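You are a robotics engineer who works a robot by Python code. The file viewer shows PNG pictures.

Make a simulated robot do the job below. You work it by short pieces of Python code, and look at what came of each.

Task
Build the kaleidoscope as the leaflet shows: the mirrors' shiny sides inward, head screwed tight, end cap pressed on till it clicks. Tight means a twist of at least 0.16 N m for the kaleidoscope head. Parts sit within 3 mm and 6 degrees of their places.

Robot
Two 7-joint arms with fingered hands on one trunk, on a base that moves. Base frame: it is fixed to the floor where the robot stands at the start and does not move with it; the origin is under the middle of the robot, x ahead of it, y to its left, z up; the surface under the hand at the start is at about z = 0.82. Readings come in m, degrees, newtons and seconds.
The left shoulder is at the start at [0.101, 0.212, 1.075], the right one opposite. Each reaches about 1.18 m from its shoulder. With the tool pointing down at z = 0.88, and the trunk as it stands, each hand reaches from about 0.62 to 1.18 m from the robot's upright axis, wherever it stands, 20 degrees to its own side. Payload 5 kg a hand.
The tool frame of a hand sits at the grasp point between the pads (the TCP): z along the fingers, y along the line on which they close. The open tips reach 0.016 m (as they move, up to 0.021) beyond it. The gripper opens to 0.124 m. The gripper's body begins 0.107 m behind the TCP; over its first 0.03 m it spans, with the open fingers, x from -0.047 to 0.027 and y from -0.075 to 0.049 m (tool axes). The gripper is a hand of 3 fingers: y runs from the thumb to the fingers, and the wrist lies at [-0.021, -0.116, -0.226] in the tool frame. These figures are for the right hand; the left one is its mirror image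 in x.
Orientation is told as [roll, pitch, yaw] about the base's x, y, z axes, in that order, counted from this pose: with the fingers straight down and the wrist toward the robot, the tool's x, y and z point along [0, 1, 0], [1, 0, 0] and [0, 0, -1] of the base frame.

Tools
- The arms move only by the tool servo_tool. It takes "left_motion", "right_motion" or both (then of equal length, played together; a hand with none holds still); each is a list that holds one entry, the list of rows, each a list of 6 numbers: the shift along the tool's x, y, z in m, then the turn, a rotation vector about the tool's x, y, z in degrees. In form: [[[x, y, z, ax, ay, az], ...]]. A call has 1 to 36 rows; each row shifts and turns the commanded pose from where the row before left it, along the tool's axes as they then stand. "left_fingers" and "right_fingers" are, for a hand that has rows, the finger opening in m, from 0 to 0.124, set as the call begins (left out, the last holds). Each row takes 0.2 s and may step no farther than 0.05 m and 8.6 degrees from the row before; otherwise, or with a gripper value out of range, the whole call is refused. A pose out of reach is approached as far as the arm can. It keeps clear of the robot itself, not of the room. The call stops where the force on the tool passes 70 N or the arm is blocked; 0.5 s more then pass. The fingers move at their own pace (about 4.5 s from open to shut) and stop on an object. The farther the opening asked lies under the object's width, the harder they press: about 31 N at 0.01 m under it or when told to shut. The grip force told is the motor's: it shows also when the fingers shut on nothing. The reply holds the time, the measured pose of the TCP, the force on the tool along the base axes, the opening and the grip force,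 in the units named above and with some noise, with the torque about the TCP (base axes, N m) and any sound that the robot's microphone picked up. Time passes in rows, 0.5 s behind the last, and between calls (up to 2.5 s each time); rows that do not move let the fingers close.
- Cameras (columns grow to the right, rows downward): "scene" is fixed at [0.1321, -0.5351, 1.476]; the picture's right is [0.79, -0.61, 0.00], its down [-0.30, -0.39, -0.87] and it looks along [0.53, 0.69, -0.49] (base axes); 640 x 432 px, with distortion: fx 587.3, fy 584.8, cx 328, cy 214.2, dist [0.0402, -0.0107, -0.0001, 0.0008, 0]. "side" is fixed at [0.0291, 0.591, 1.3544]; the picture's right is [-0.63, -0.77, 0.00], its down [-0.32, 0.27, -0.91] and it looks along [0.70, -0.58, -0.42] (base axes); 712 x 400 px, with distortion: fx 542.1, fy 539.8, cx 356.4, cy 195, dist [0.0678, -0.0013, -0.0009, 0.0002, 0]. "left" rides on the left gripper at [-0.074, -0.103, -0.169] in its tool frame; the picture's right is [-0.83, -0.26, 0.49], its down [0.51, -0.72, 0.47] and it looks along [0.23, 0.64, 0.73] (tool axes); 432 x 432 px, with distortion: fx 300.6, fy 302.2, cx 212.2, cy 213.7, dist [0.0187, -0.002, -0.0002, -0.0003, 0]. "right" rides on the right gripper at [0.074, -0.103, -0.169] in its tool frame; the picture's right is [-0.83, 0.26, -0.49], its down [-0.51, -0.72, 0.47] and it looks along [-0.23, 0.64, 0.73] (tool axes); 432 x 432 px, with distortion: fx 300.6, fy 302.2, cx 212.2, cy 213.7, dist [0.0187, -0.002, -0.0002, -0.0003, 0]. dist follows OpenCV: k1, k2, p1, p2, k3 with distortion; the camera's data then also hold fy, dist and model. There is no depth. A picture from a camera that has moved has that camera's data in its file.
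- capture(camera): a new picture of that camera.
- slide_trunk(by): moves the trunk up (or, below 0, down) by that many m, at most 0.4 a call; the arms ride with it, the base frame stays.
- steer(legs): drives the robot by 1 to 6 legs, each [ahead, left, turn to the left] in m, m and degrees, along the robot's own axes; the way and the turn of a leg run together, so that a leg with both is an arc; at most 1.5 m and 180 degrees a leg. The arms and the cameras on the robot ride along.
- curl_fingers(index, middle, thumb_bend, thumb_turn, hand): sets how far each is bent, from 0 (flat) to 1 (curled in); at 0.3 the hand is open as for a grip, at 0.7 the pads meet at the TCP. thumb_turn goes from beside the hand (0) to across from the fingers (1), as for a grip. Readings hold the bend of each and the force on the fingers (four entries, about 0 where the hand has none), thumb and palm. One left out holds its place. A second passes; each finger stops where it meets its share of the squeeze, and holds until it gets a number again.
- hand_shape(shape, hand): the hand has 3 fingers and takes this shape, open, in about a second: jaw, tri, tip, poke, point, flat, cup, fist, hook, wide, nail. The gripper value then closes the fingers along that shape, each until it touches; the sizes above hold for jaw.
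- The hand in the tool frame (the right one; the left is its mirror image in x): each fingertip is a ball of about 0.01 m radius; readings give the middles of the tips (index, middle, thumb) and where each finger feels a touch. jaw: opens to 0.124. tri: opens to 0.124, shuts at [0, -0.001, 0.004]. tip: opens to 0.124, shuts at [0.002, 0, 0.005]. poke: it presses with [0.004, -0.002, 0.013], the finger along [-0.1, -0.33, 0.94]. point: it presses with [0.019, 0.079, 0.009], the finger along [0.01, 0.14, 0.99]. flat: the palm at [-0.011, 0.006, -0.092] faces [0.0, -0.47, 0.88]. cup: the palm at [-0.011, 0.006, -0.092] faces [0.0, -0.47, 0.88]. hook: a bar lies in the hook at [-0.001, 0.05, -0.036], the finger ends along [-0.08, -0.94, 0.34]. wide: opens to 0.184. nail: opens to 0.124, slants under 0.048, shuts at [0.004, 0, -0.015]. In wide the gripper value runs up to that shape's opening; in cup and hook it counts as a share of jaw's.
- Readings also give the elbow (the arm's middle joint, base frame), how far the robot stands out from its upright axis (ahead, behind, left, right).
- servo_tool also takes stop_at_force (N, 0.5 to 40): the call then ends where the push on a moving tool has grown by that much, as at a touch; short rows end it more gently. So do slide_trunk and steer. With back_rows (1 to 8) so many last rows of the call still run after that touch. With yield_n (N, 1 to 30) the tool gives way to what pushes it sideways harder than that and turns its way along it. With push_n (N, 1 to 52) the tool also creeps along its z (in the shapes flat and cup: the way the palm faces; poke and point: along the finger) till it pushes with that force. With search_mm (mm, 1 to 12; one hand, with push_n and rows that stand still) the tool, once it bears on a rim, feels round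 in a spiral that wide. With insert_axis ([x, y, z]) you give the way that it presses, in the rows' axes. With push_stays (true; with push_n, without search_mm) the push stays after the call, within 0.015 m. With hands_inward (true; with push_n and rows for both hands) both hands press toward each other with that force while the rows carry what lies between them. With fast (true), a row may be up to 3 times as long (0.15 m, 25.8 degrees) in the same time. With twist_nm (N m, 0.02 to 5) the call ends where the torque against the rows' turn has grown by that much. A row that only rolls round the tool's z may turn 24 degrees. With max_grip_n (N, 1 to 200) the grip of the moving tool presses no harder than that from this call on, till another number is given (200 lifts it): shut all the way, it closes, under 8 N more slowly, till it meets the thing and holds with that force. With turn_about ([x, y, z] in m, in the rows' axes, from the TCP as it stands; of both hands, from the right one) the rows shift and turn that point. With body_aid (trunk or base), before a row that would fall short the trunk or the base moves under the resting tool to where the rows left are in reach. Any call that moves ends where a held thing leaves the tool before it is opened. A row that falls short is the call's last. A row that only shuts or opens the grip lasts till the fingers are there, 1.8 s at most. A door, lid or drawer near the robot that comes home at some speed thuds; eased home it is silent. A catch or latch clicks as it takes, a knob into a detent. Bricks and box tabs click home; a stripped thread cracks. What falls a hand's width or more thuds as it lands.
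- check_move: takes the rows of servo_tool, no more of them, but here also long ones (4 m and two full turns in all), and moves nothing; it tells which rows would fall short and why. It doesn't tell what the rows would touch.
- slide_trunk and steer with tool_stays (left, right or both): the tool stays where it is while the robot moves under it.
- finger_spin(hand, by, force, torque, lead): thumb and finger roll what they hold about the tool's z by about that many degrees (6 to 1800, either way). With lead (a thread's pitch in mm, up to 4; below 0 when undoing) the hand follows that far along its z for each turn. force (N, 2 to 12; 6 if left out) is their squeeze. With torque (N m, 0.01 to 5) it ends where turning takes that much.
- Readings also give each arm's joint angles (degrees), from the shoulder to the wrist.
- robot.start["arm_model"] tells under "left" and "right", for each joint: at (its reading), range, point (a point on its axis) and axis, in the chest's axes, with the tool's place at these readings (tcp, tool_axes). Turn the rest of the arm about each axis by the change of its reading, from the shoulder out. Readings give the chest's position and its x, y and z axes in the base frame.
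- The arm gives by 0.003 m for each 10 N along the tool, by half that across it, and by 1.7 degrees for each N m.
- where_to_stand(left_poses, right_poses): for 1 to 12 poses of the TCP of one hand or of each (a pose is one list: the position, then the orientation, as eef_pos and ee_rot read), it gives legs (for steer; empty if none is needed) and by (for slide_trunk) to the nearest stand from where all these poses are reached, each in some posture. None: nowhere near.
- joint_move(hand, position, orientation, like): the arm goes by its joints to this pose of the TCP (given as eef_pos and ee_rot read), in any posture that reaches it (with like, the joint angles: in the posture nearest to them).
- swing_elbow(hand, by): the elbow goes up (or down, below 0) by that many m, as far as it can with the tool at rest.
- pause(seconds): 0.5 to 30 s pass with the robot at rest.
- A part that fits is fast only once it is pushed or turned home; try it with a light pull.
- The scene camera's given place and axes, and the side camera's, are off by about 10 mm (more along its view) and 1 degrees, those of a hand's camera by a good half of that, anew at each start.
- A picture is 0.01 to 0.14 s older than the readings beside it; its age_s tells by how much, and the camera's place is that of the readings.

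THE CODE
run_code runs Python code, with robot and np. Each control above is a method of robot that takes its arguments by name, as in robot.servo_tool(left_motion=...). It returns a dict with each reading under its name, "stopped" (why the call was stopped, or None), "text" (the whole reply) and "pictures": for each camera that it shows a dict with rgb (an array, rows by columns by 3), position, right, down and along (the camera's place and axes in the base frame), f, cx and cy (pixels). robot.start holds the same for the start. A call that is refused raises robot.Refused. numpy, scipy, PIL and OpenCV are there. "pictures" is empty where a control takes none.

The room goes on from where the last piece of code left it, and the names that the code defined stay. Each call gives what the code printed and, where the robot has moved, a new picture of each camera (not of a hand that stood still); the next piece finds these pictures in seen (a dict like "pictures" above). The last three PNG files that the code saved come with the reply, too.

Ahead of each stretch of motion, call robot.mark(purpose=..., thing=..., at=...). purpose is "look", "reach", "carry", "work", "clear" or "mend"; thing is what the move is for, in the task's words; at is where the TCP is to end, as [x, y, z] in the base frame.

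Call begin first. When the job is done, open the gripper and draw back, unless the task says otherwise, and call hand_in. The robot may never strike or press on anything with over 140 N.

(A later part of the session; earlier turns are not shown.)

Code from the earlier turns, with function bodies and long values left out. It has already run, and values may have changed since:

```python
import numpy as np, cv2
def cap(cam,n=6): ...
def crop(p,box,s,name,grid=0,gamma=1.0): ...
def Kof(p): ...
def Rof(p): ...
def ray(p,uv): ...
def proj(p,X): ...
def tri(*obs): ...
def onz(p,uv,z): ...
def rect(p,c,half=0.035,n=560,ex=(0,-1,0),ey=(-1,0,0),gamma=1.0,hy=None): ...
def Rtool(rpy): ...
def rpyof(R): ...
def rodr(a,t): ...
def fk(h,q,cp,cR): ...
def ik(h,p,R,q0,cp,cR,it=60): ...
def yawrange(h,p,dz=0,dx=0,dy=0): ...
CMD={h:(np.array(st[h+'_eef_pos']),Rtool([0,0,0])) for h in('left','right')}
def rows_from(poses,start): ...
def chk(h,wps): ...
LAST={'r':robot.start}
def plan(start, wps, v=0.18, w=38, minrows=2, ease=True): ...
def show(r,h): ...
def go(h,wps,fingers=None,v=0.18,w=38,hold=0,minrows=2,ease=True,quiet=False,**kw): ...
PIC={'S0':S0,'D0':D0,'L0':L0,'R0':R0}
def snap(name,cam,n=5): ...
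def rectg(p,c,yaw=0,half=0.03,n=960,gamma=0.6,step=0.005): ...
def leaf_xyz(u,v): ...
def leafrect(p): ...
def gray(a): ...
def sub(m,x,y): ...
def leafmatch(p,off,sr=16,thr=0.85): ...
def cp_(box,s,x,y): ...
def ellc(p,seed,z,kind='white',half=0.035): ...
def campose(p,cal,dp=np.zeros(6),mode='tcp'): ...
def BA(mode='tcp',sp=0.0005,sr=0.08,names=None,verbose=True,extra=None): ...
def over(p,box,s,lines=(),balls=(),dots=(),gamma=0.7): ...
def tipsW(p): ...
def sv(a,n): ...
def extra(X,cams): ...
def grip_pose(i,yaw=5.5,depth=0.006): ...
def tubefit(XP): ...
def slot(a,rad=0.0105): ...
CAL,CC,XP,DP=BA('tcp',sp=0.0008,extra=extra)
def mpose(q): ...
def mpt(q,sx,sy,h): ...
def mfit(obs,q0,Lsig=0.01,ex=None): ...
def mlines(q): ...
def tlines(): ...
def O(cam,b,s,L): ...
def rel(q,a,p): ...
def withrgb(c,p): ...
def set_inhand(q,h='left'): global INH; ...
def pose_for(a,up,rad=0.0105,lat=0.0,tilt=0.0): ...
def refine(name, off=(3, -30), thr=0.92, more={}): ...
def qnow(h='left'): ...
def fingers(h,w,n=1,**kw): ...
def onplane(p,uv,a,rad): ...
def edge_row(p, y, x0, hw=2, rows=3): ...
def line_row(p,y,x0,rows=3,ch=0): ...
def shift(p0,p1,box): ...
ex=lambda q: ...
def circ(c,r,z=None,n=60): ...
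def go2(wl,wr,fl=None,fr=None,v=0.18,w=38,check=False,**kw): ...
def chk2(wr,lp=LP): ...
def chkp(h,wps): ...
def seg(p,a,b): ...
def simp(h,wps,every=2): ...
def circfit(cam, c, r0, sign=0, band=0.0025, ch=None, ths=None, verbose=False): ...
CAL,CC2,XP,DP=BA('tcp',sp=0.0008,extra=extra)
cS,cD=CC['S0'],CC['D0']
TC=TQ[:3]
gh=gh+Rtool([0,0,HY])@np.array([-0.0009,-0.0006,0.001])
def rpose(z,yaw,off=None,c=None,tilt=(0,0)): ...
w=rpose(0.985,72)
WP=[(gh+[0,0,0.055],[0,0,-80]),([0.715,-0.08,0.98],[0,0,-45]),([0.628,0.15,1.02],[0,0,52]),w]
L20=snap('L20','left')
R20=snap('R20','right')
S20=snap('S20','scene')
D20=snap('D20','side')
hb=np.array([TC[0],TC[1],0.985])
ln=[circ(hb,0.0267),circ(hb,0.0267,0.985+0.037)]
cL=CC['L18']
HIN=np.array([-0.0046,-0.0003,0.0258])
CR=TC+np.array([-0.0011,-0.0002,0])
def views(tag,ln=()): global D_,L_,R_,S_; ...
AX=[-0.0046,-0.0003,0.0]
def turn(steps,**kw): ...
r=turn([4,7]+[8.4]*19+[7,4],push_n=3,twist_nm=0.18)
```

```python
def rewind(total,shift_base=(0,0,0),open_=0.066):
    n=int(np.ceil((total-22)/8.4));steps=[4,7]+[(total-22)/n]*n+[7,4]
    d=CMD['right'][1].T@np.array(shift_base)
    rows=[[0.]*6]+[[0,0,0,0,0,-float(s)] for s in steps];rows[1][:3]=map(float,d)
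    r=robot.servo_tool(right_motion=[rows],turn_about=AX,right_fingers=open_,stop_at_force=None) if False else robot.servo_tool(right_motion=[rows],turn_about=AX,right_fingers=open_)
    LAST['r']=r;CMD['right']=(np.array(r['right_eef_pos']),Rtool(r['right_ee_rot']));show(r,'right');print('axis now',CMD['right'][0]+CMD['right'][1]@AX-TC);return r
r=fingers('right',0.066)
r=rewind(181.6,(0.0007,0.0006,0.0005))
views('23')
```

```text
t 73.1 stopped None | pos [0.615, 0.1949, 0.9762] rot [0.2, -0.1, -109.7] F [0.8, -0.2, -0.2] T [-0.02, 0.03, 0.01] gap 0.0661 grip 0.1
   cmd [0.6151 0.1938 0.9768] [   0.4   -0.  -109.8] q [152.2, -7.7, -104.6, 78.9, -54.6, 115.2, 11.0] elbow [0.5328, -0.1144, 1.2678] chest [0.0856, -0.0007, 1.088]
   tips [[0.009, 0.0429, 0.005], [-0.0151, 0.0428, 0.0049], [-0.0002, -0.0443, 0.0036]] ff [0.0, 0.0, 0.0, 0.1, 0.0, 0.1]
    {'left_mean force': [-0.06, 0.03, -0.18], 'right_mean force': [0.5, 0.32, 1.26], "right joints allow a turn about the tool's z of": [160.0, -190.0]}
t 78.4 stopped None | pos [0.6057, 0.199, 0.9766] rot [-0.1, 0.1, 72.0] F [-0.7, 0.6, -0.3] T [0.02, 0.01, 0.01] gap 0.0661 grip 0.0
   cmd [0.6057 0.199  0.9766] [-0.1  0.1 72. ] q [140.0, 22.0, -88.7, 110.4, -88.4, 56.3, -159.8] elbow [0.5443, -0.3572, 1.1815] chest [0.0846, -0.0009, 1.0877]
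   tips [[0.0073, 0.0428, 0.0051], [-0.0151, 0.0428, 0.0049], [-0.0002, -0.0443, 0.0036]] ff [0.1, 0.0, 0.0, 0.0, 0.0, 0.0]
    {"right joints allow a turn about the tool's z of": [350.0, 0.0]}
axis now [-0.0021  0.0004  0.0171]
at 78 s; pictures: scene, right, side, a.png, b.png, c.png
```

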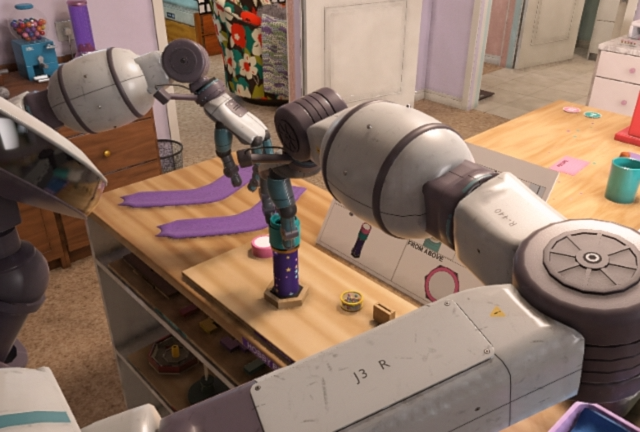

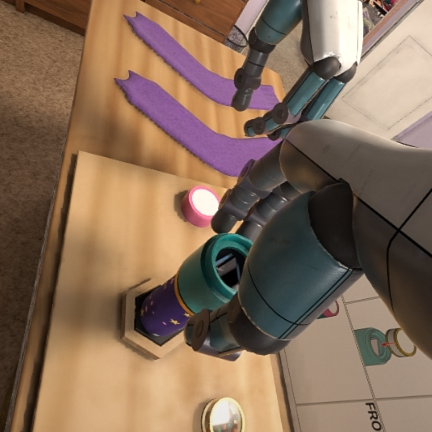

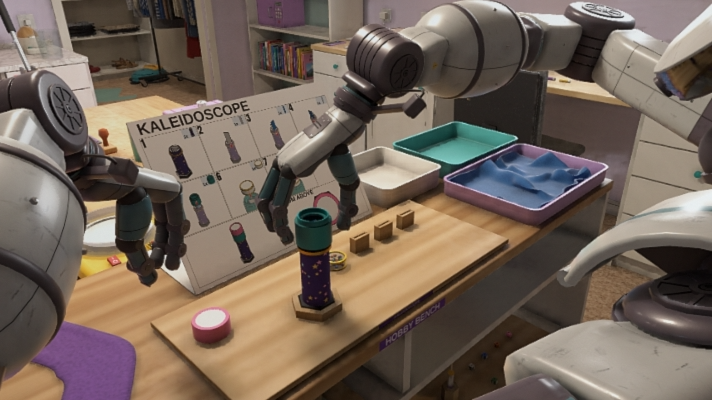

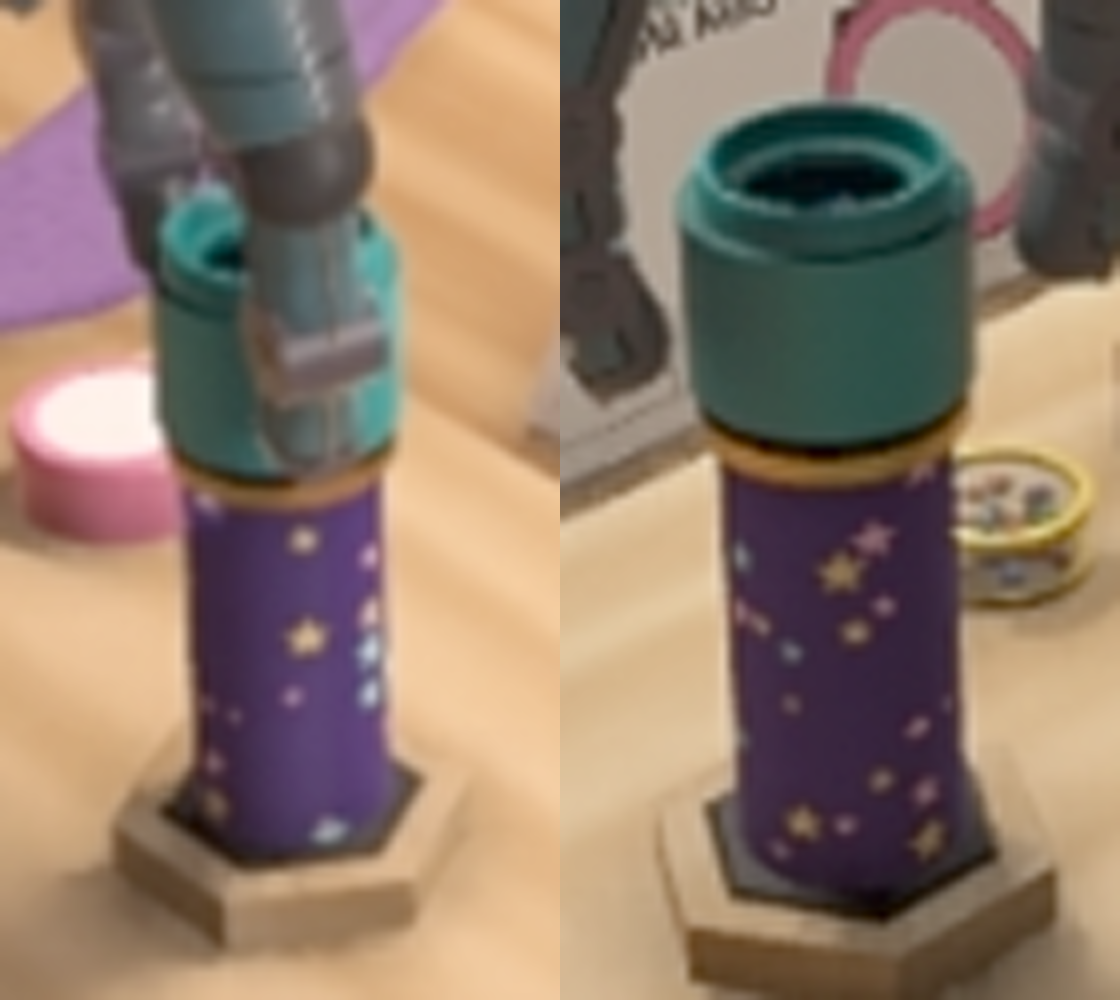

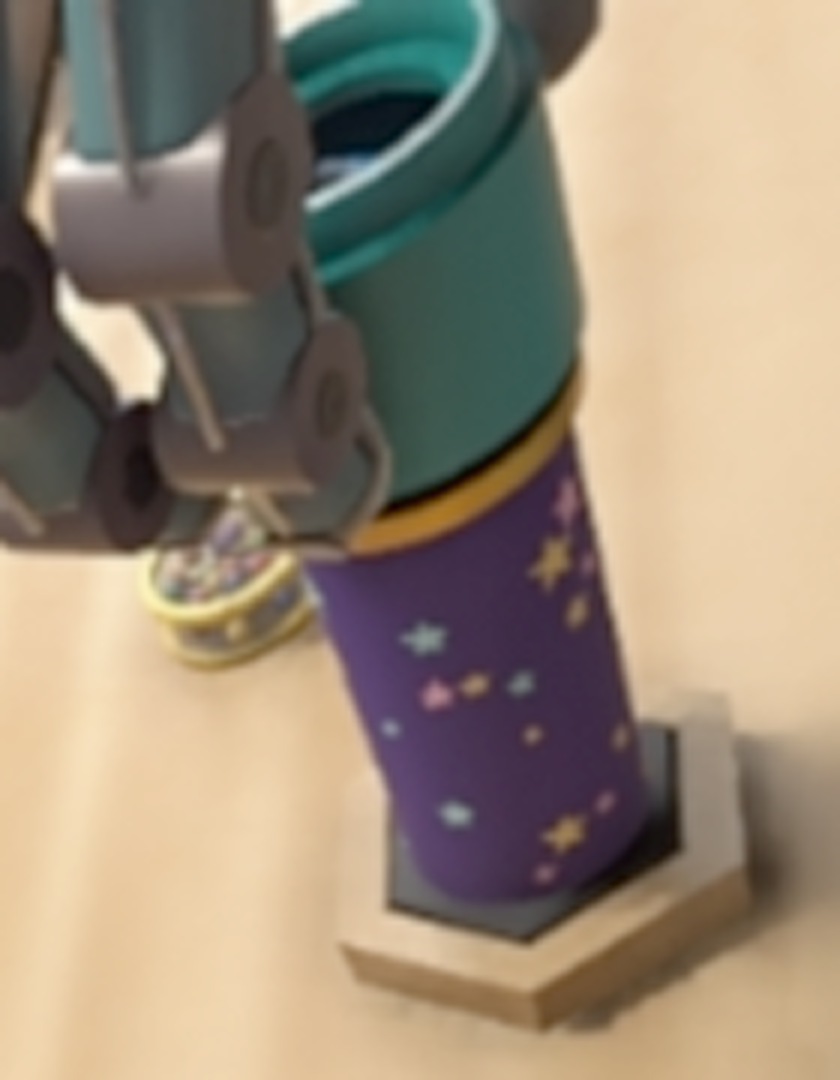

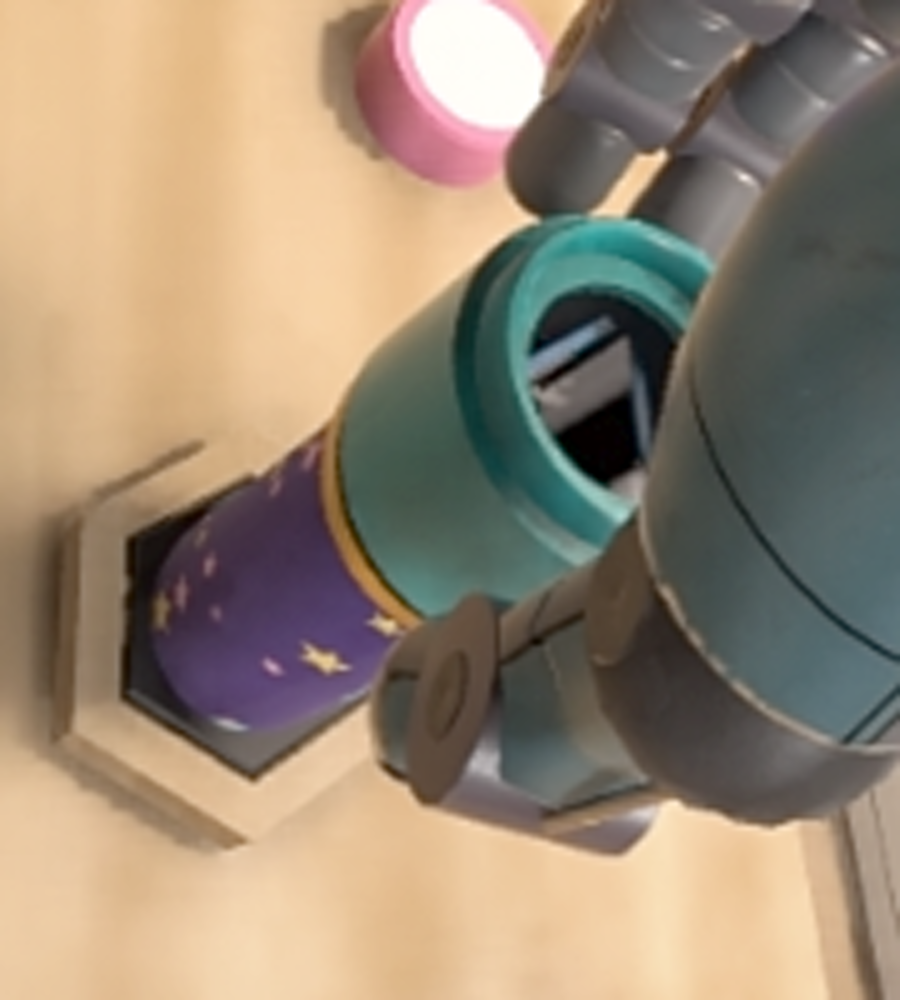

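```python
d=CMD['right'][1].T@np.array([0.0017,0.0,0.0])
r=robot.servo_tool(right_motion=[[[*map(float,d),0,0,0],[0.]*6,[0.]*6]],right_fingers=0.04,max_grip_n=8);LAST['r']=r;show(r,'right')
if r['right_finger forces'][4]<5: r=fingers('right',0.04,1)
CMD['right']=(np.array(r['right_eef_pos']),Rtool(r['right_ee_rot']))
assert r['right_finger forces'][4]>4
r=turn([4,6]+[7]*8+[5]*23,push_n=2,twist_nm=0.18)
views('24')
```

```text
t 79.4 stopped None | pos [0.609, 0.1982, 0.9772] rot [0.0, 0.1, 71.9] F [-0.6, -1.0, -0.6] T [-0.03, 0.01, 0.0] gap 0.0491 grip 7.6
   cmd [0.6057 0.199  0.9766] [-0.1  0.1 72. ] q [140.0, 22.0, -88.7, 110.1, -88.3, 56.4, -160.0] elbow [0.5472, -0.3576, 1.1831] chest [0.0846, -0.0008, 1.0877]
   tips [[0.0093, 0.0328, 0.0043], [-0.0148, 0.0345, 0.004], [0.0005, -0.0342, 0.003]] ff [2.4, 1.3, 0.1, 0.0, 4.0, 0.0]
    {'left_mean force': [-0.11, -0.35, 0.12], 'right_mean force': [-0.28, -0.46, -0.04], 'right_touch': [[0.0065, 0.0262, 0.0051], [-0.0126, 0.0261, 0.0043], [-0.0004, -0.026, 0.0036]], "right joints allow a turn about the tool's z of": [350.0, 0.0]}
t 79.9 stopped None | pos [0.609, 0.1981, 0.9772] rot [0.0, 0.1, 71.9] F [-0.9, -1.1, -0.3] T [0.04, -0.02, 0.01] gap 0.0476 grip 7.9
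   cmd [0.6057 0.199  0.9766] [-0.1  0.1 72. ] q [140.0, 22.0, -88.7, 110.1, -88.3, 56.4, -160.0] elbow [0.5472, -0.3576, 1.1831] chest [0.0845, -0.0008, 1.0877]
   tips [[0.0091, 0.0324, 0.0051], [-0.0152, 0.0327, 0.0044], [-0.0003, -0.0345, 0.003]] ff [3.2, 2.5, 0.1, 0.1, 6.3, 0.1]
    {'left_mean force': [0.05, 0.08, -0.07], 'right_mean force': [0.22, -0.49, -0.09], 'right_touch': [[0.0054, 0.0248, 0.0041], [-0.0125, 0.0258, 0.0055], [0.0, -0.0257, 0.0028]], "right joints allow a turn about the tool's z of": [350.0, 0.0]}
t 86.9 stopped None | pos [0.6154, 0.1967, 0.9744] rot [0.3, -0.1, -108.9] F [-0.9, 1.8, 2.2] T [0.04, 0.0, 0.04] gap 0.0476 grip 8.1
   cmd [0.6154 0.1967 0.9744] [   0.3   -0.1 -108.9] q [151.4, -7.7, -103.7, 78.7, -56.0, 116.1, 10.6] elbow [0.5346, -0.1128, 1.2655] chest [0.0843, -0.0006, 1.0877]
   tips [[0.0088, 0.0319, 0.0042], [-0.0163, 0.0331, 0.0052], [-0.0003, -0.0345, 0.003]] ff [3.2, 3.3, 0.0, 0.1, 7.0, 0.0]
    {'right_touch': [[0.0062, 0.0247, 0.0035], [-0.013, 0.0249, 0.0054], [-0.0003, -0.0263, 0.0028]], "right joints allow a turn about the tool's z of": [170.0, -180.0]}
axis now [-0.001   0.0016  0.0149]
at 87 s; pictures: scene, right, side, a.png, b.png, c.png
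```

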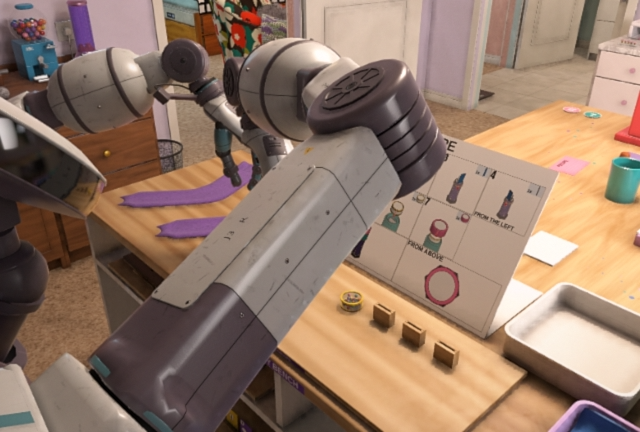

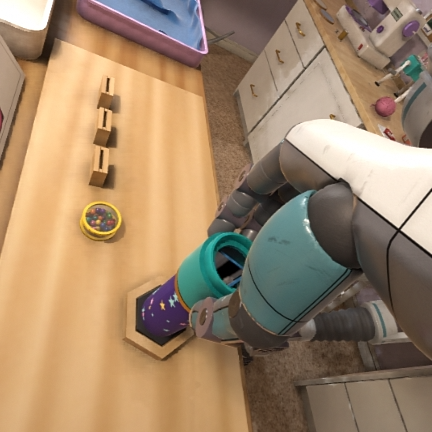

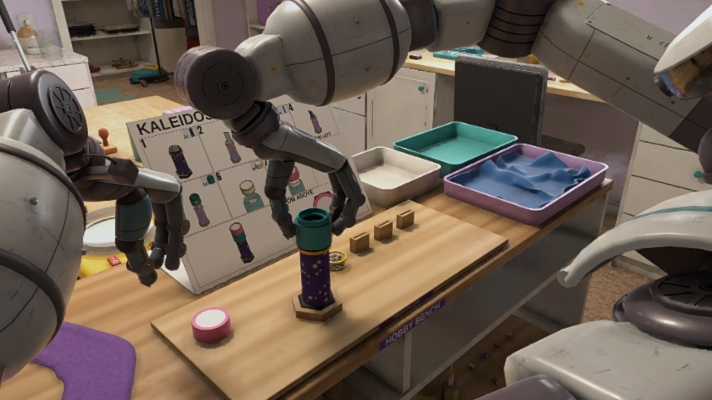

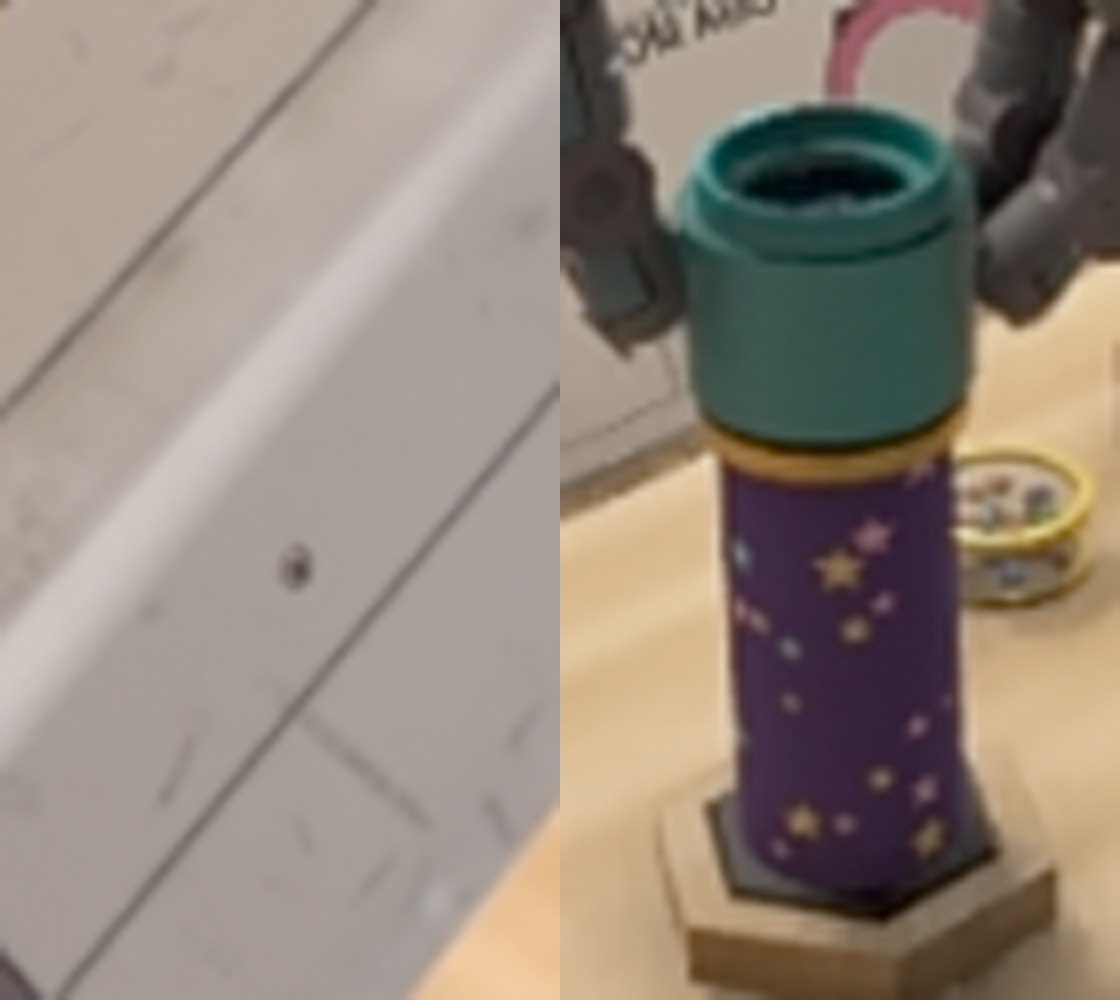

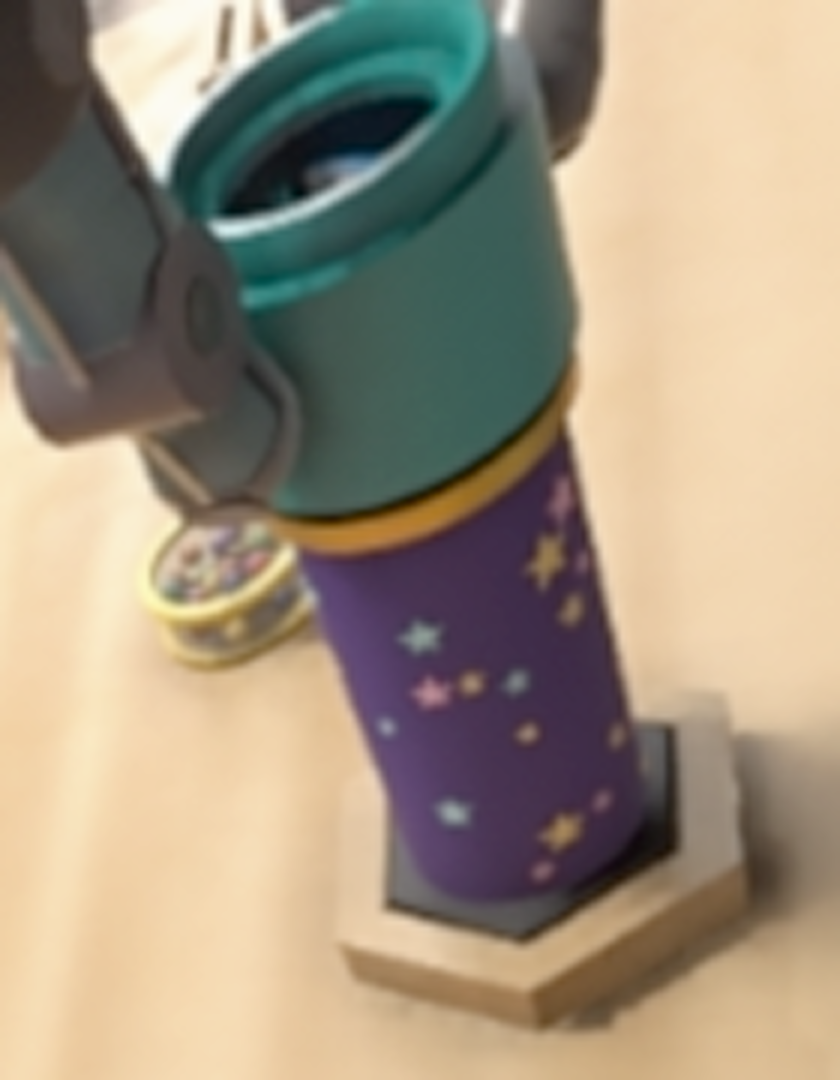

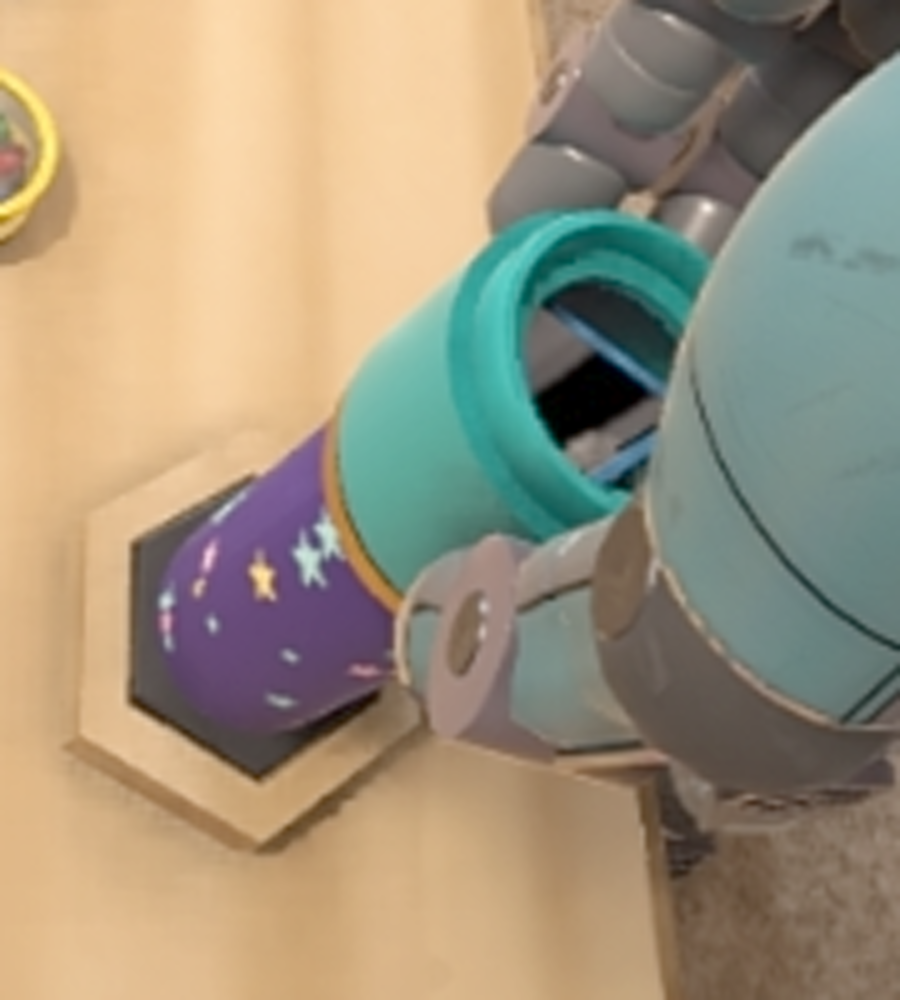

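```python
def gapinfo(names):
    d=cL['position'][:2]-TC[:2];a0=np.arctan2(d[1],d[0])+np.radians(15)
    for n in names:
        zz=np.arange(0.935,0.960,0.0001);acc=0
        for da in np.radians([-8,-4,0,4,8]):
            X=np.c_[np.full(len(zz),TC[0]+0.026*np.cos(a0+da)),np.full(len(zz),TC[1]+0.026*np.sin(a0+da)),zz];q=proj(cL,X).astype(np.float32)
            acc=acc+cv2.remap(PIC[n]['f32'].astype(np.float32),q[None,:,0],q[None,:,1],cv2.INTER_CUBIC)[0]/5
        g=np.gradient(cv2.GaussianBlur(acc[None],(0,0),2)[0],axis=0)
        i0=np.argmax(g[:,0]);i1=np.argmin(g[:,0]);i2=i1+np.argmax(g[i1:,1])
        print(n,'collar bottom',zz[i0].round(4),'collar top',zz[i1].round(4),'head bottom',zz[i2].round(4),'head-collarbottom mm',((zz[i2]-zz[i0])*1e3).round(1))
gapinfo(['L20','L21','L22','L23','L24'])
```

```text
L20 collar bottom 0.9417 collar top 0.9472 head bottom 0.9497 head-collarbottom mm 8.0
L21 collar bottom 0.9416 collar top 0.9473 head bottom 0.9514 head-collarbottom mm 9.8
L22 collar bottom 0.9427 collar top 0.9482 head bottom 0.9514 head-collarbottom mm 8.7
L23 collar bottom 0.942 collar top 0.9473 head bottom 0.9504 head-collarbottom mm 8.4
L24 collar bottom 0.9427 collar top 0.9482 head bottom 0.9505 head-collarbottom mm 7.8
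at 87 s; pictures: none, as the robot has not moved
```

```python
def regrip(total,shift_base=(0,0,0)):
    r=fingers('right',0.064)
    n=int(np.ceil((total-22)/8.4));steps=[4,7]+[(total-22)/n]*n+[7,4]
    rows=[[0,0,0,0,0,-float(s)] for s in steps];rows[0][:3]=map(float,CMD['right'][1].T@np.array(shift_base))
    r=robot.servo_tool(right_motion=[rows],turn_about=AX);LAST['r']=r;CMD['right']=(np.array(r['right_eef_pos']),Rtool(r['right_ee_rot']));show(r,'right')
    e=CMD['right'][0]+CMD['right'][1]@AX-TC;print('axis now',e)
    assert not r['stopped'] and np.linalg.norm(e[:2])<0.003
    r=fingers('right',0.04,2,max_grip_n=8)
    assert r['right_finger forces'][4]>3
    return r
r=regrip(181,(-0.0003,0,0.001))
r=turn([3]+[5.2]*34,push_n=2,twist_nm=0.18)
views('25');gapinfo(['L25'])
```

```text
t 88.2 stopped None | pos [0.6165, 0.1952, 0.9743] rot [0.2, 0.0, -108.9] F [-0.4, -0.1, 0.1] T [0.0, 0.02, 0.04] gap 0.0631 grip 0.0
   cmd [0.6154 0.1967 0.9744] [   0.3   -0.1 -108.9] q [152.2, -7.9, -104.8, 78.7, -55.1, 115.1, 9.9] elbow [0.5279, -0.112, 1.2731] chest [0.0851, -0.0008, 1.0876]
   tips [[0.0086, 0.0409, 0.0052], [-0.0159, 0.0419, 0.0056], [0.0, -0.043, 0.0027]] ff [0.1, 0.1, 0.1, 0.0, 0.0, 0.0]
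    {'left_mean force': [0.15, -0.05, 0.1], 'right_mean force': [-0.4, 0.14, 0.91], "right joints allow a turn about the tool's z of": [170.0, -180.0]}
t 93.3 stopped None | pos [0.6076, 0.1993, 0.9756] rot [-0.1, 0.0, 72.0] F [0.1, 0.4, -0.3] T [-0.02, -0.01, 0.01] gap 0.0634 grip 0.1
   cmd [0.6076 0.1993 0.9756] [-0.1  0.  72. ] q [139.2, 22.0, -88.9, 110.2, -89.0, 56.1, -159.8] elbow [0.5459, -0.3564, 1.1813] chest [0.0841, 0.0, 1.0915]
   tips [[0.0086, 0.0409, 0.0052], [-0.0159, 0.0419, 0.0056], [0.0, -0.043, 0.0027]] ff [0.0, 0.1, 0.0, 0.0, 0.1, 0.0]
    {"right joints allow a turn about the tool's z of": [350.0, 0.0]}
axis now [-0.0002  0.0007  0.0161]
t 94.9 stopped None | pos [0.6079, 0.1992, 0.9755] rot [-0.1, 0.0, 71.8] F [0.4, -0.1, 0.2] T [-0.06, -0.01, 0.02] gap 0.0467 grip 8.1
   cmd [0.6076 0.1993 0.9756] [-0.1  0.  72. ] q [139.3, 22.0, -88.9, 110.2, -89.0, 56.2, -159.7] elbow [0.5459, -0.3564, 1.1813] chest [0.0833, -0.0002, 1.0928]
   tips [[0.0089, 0.0319, 0.0045], [-0.0169, 0.0323, 0.0042], [-0.0002, -0.0358, 0.0041]] ff [3.5, 3.2, 0.0, 0.0, 7.4, 0.0]
    {'left_mean force': [0.32, 0.01, 0.15], 'right_mean force': [0.03, -0.37, 0.03], 'right_touch': [[0.0055, 0.0256, 0.0053], [-0.013, 0.0248, 0.0041], [0.0, -0.0262, 0.0047]], "right joints allow a turn about the tool's z of": [340.0, 0.0]}
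t 102.4 stopped None | pos [0.6163, 0.1961, 0.9736] rot [0.2, -0.4, -107.8] F [-0.9, -0.6, 0.9] T [-0.07, 0.04, 0.08] gap 0.0466 grip 7.8
   cmd [0.6163 0.1961 0.9736] [   0.2   -0.4 -107.8] q [150.3, -7.6, -103.2, 78.9, -57.3, 116.4, 10.1] elbow [0.5321, -0.1149, 1.2621] chest [0.0832, -0.0002, 1.0927]
   tips [[0.0076, 0.0319, 0.005], [-0.0169, 0.0323, 0.0042], [-0.0013, -0.0352, 0.0032]] ff [3.7, 4.1, 0.0, 0.1, 7.0, 0.0]
    {'right_touch': [[0.0051, 0.0249, 0.0047], [-0.0126, 0.0253, 0.0039], [-0.0002, -0.027, 0.0023]], "right joints allow a turn about the tool's z of": [170.0, -180.0]}
axis now [-0.0001  0.0009  0.0141]
L25 collar bottom 0.9426 collar top 0.948 head bottom 0.95 head-collarbottom mm 7.4
at 102 s; pictures: scene, side, a.png, b.png, c.png
```

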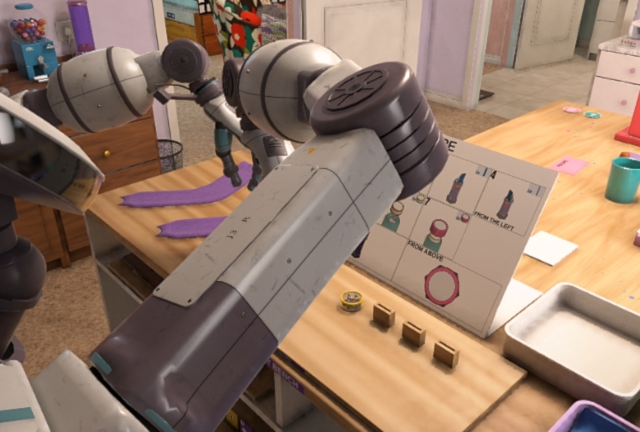

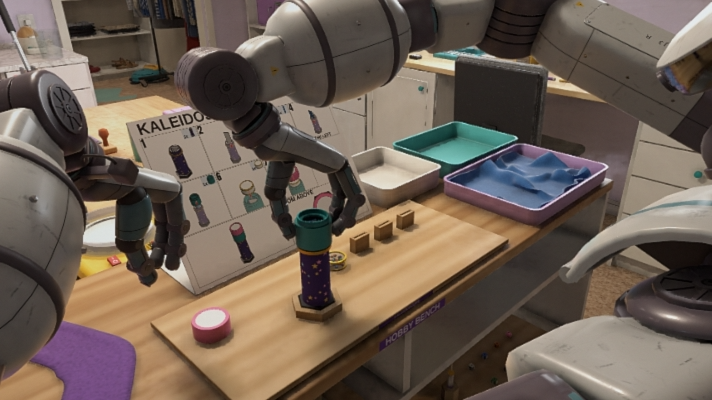

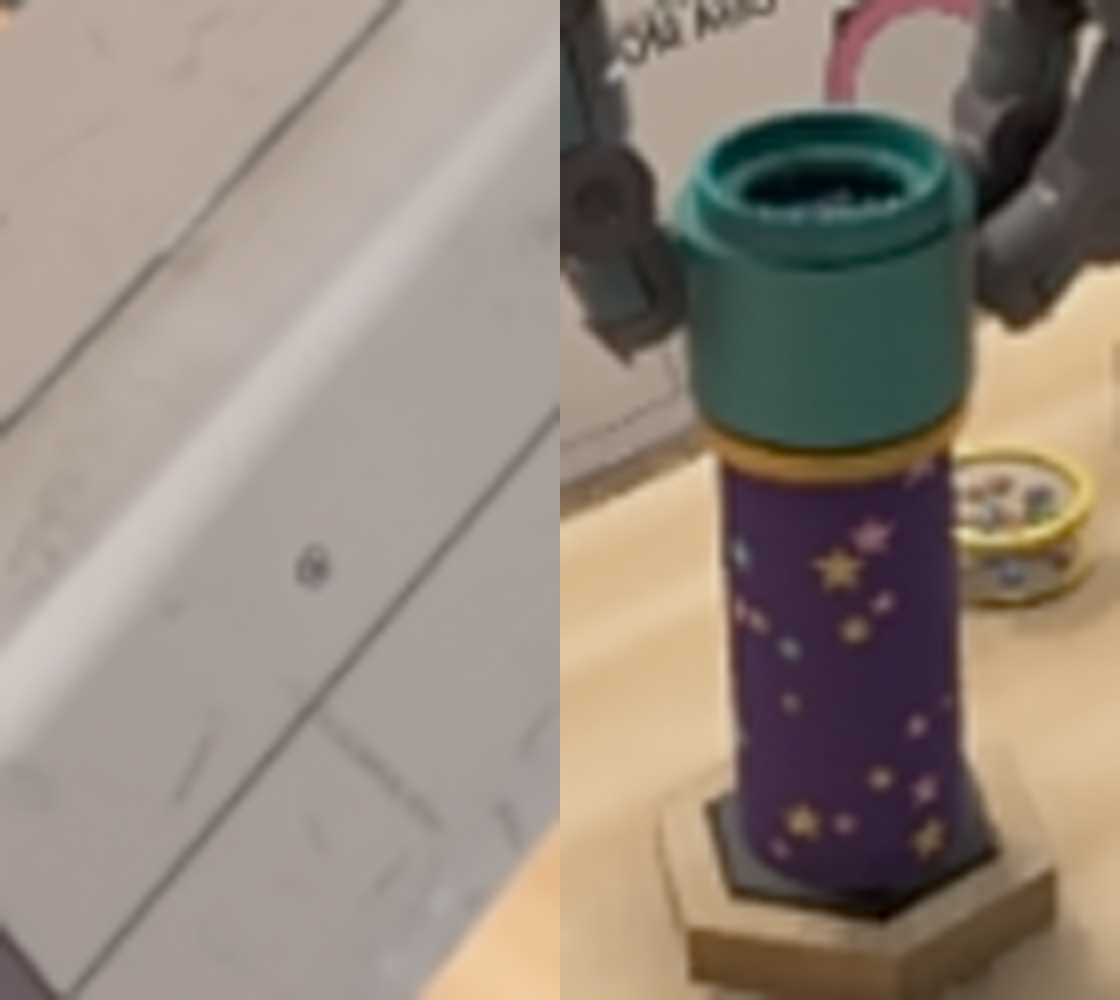

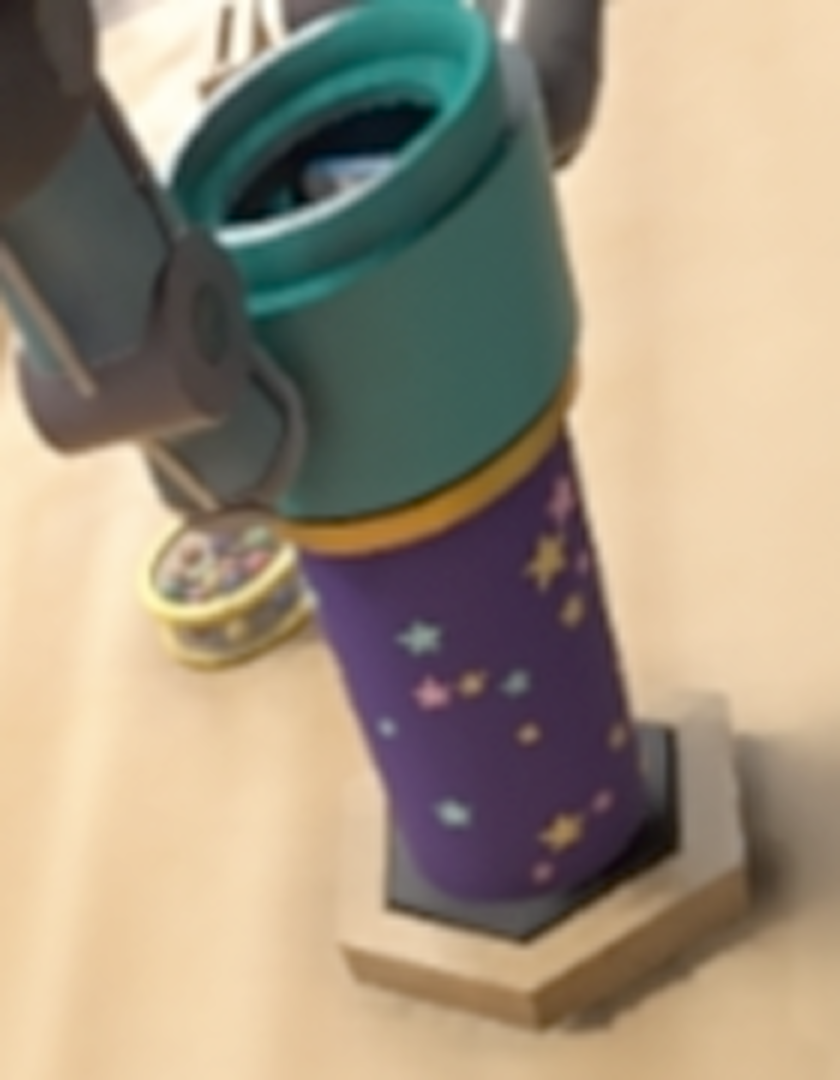

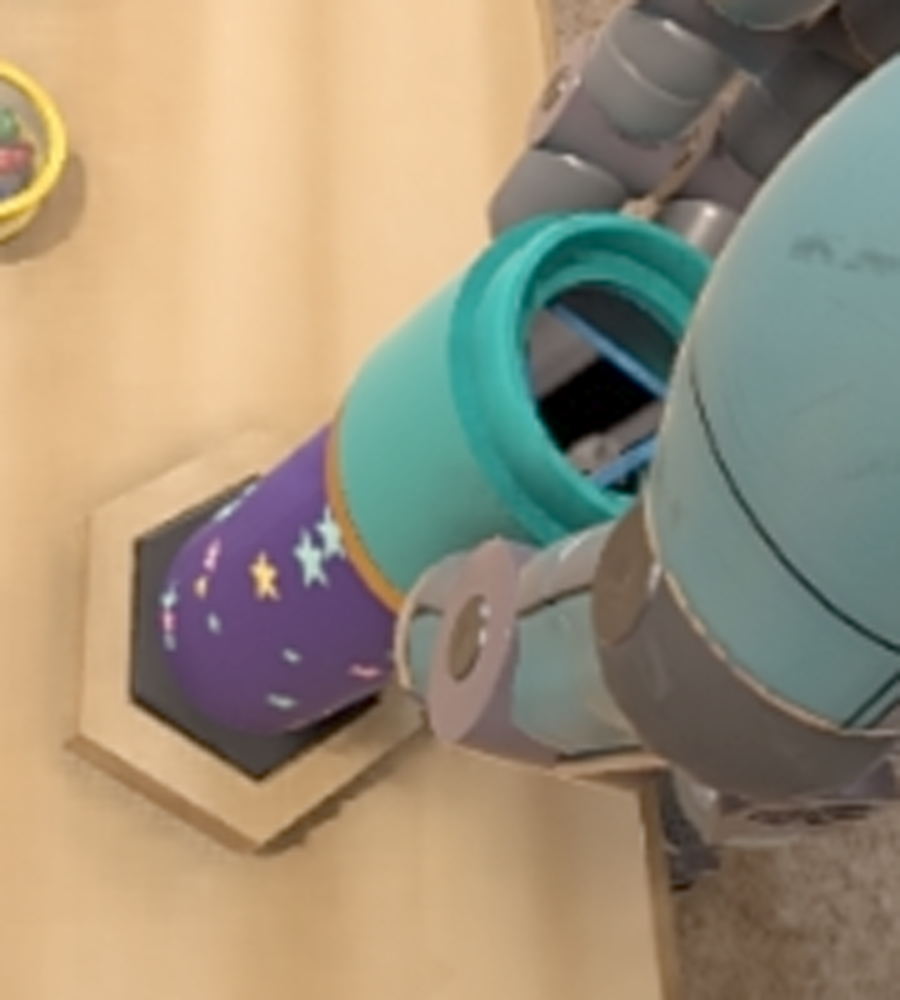

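```python
print(robot.check_move(right_motion=[[[0,0,0,0,0,8.]]*6])['text'])
r=turn([3]*14,push_n=2,twist_nm=0.14)
r2=robot.pause(seconds=0.5);show(r2,'right')
views('26');gapinfo(['L26'])
```

```text
every row is in reach
right fingertips at the last pose, as now bent (base frame): [[0.591, 0.176, 0.968], [0.581, 0.197, 0.969], [0.649, 0.211, 0.97]]
t 105.5 stopped None | pos [0.6152, 0.1939, 0.9735] rot [0.0, -0.3, -149.6] F [-0.4, 0.3, 2.2] T [0.01, 0.04, 0.0] gap 0.0468 grip 8.0
   cmd [0.6152 0.1939 0.9735] [   0.    -0.3 -149.6] q [148.3, -4.6, -104.8, 73.1, -38.6, 108.9, 45.0] elbow [0.5436, -0.1405, 1.2511] chest [0.0828, -0.0004, 1.0928]
   tips [[0.0076, 0.0319, 0.005], [-0.0169, 0.0323, 0.0042], [0.0, -0.0348, 0.0029]] ff [3.6, 3.9, 0.1, 0.1, 6.8, 0.0]
    {'right_touch': [[0.0057, 0.0256, 0.0051], [-0.013, 0.0247, 0.0044], [0.0005, -0.0257, 0.003]], "right joints allow a turn about the tool's z of": [120.0, -230.0]}
axis now [0.001  0.0011 0.014 ]
t 106.0 stopped None | pos [0.6153, 0.194, 0.9735] rot [-0.1, -0.3, -149.7] F [-0.8, -0.2, 3.0] T [-0.05, 0.04, 0.02] gap 0.0468 grip 7.8
   cmd [0.6152 0.1939 0.9735] [   0.    -0.3 -149.6] q [148.2, -4.5, -104.8, 73.1, -38.5, 108.8, 44.9] elbow [0.5436, -0.1405, 1.2511] chest [0.0829, -0.0002, 1.0928]
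   tips [[0.0076, 0.0319, 0.005], [-0.0169, 0.0323, 0.0042], [0.0, -0.0348, 0.0029]] ff [3.8, 3.9, 0.1, 0.0, 6.8, 0.1]
    {'left_mean force': [-0.11, 0.12, -0.02], 'right_mean force': [-1.05, 0.26, 3.32], 'right_touch': [[0.0047, 0.0256, 0.0044], [-0.0128, 0.0249, 0.0033], [-0.0004, -0.0265, 0.0031]]}
L26 collar bottom 0.9422 collar top 0.9472 head bottom 0.9491 head-collarbottom mm 6.9
at 106 s; pictures: scene, right, side, a.png, b.png, c.png
```

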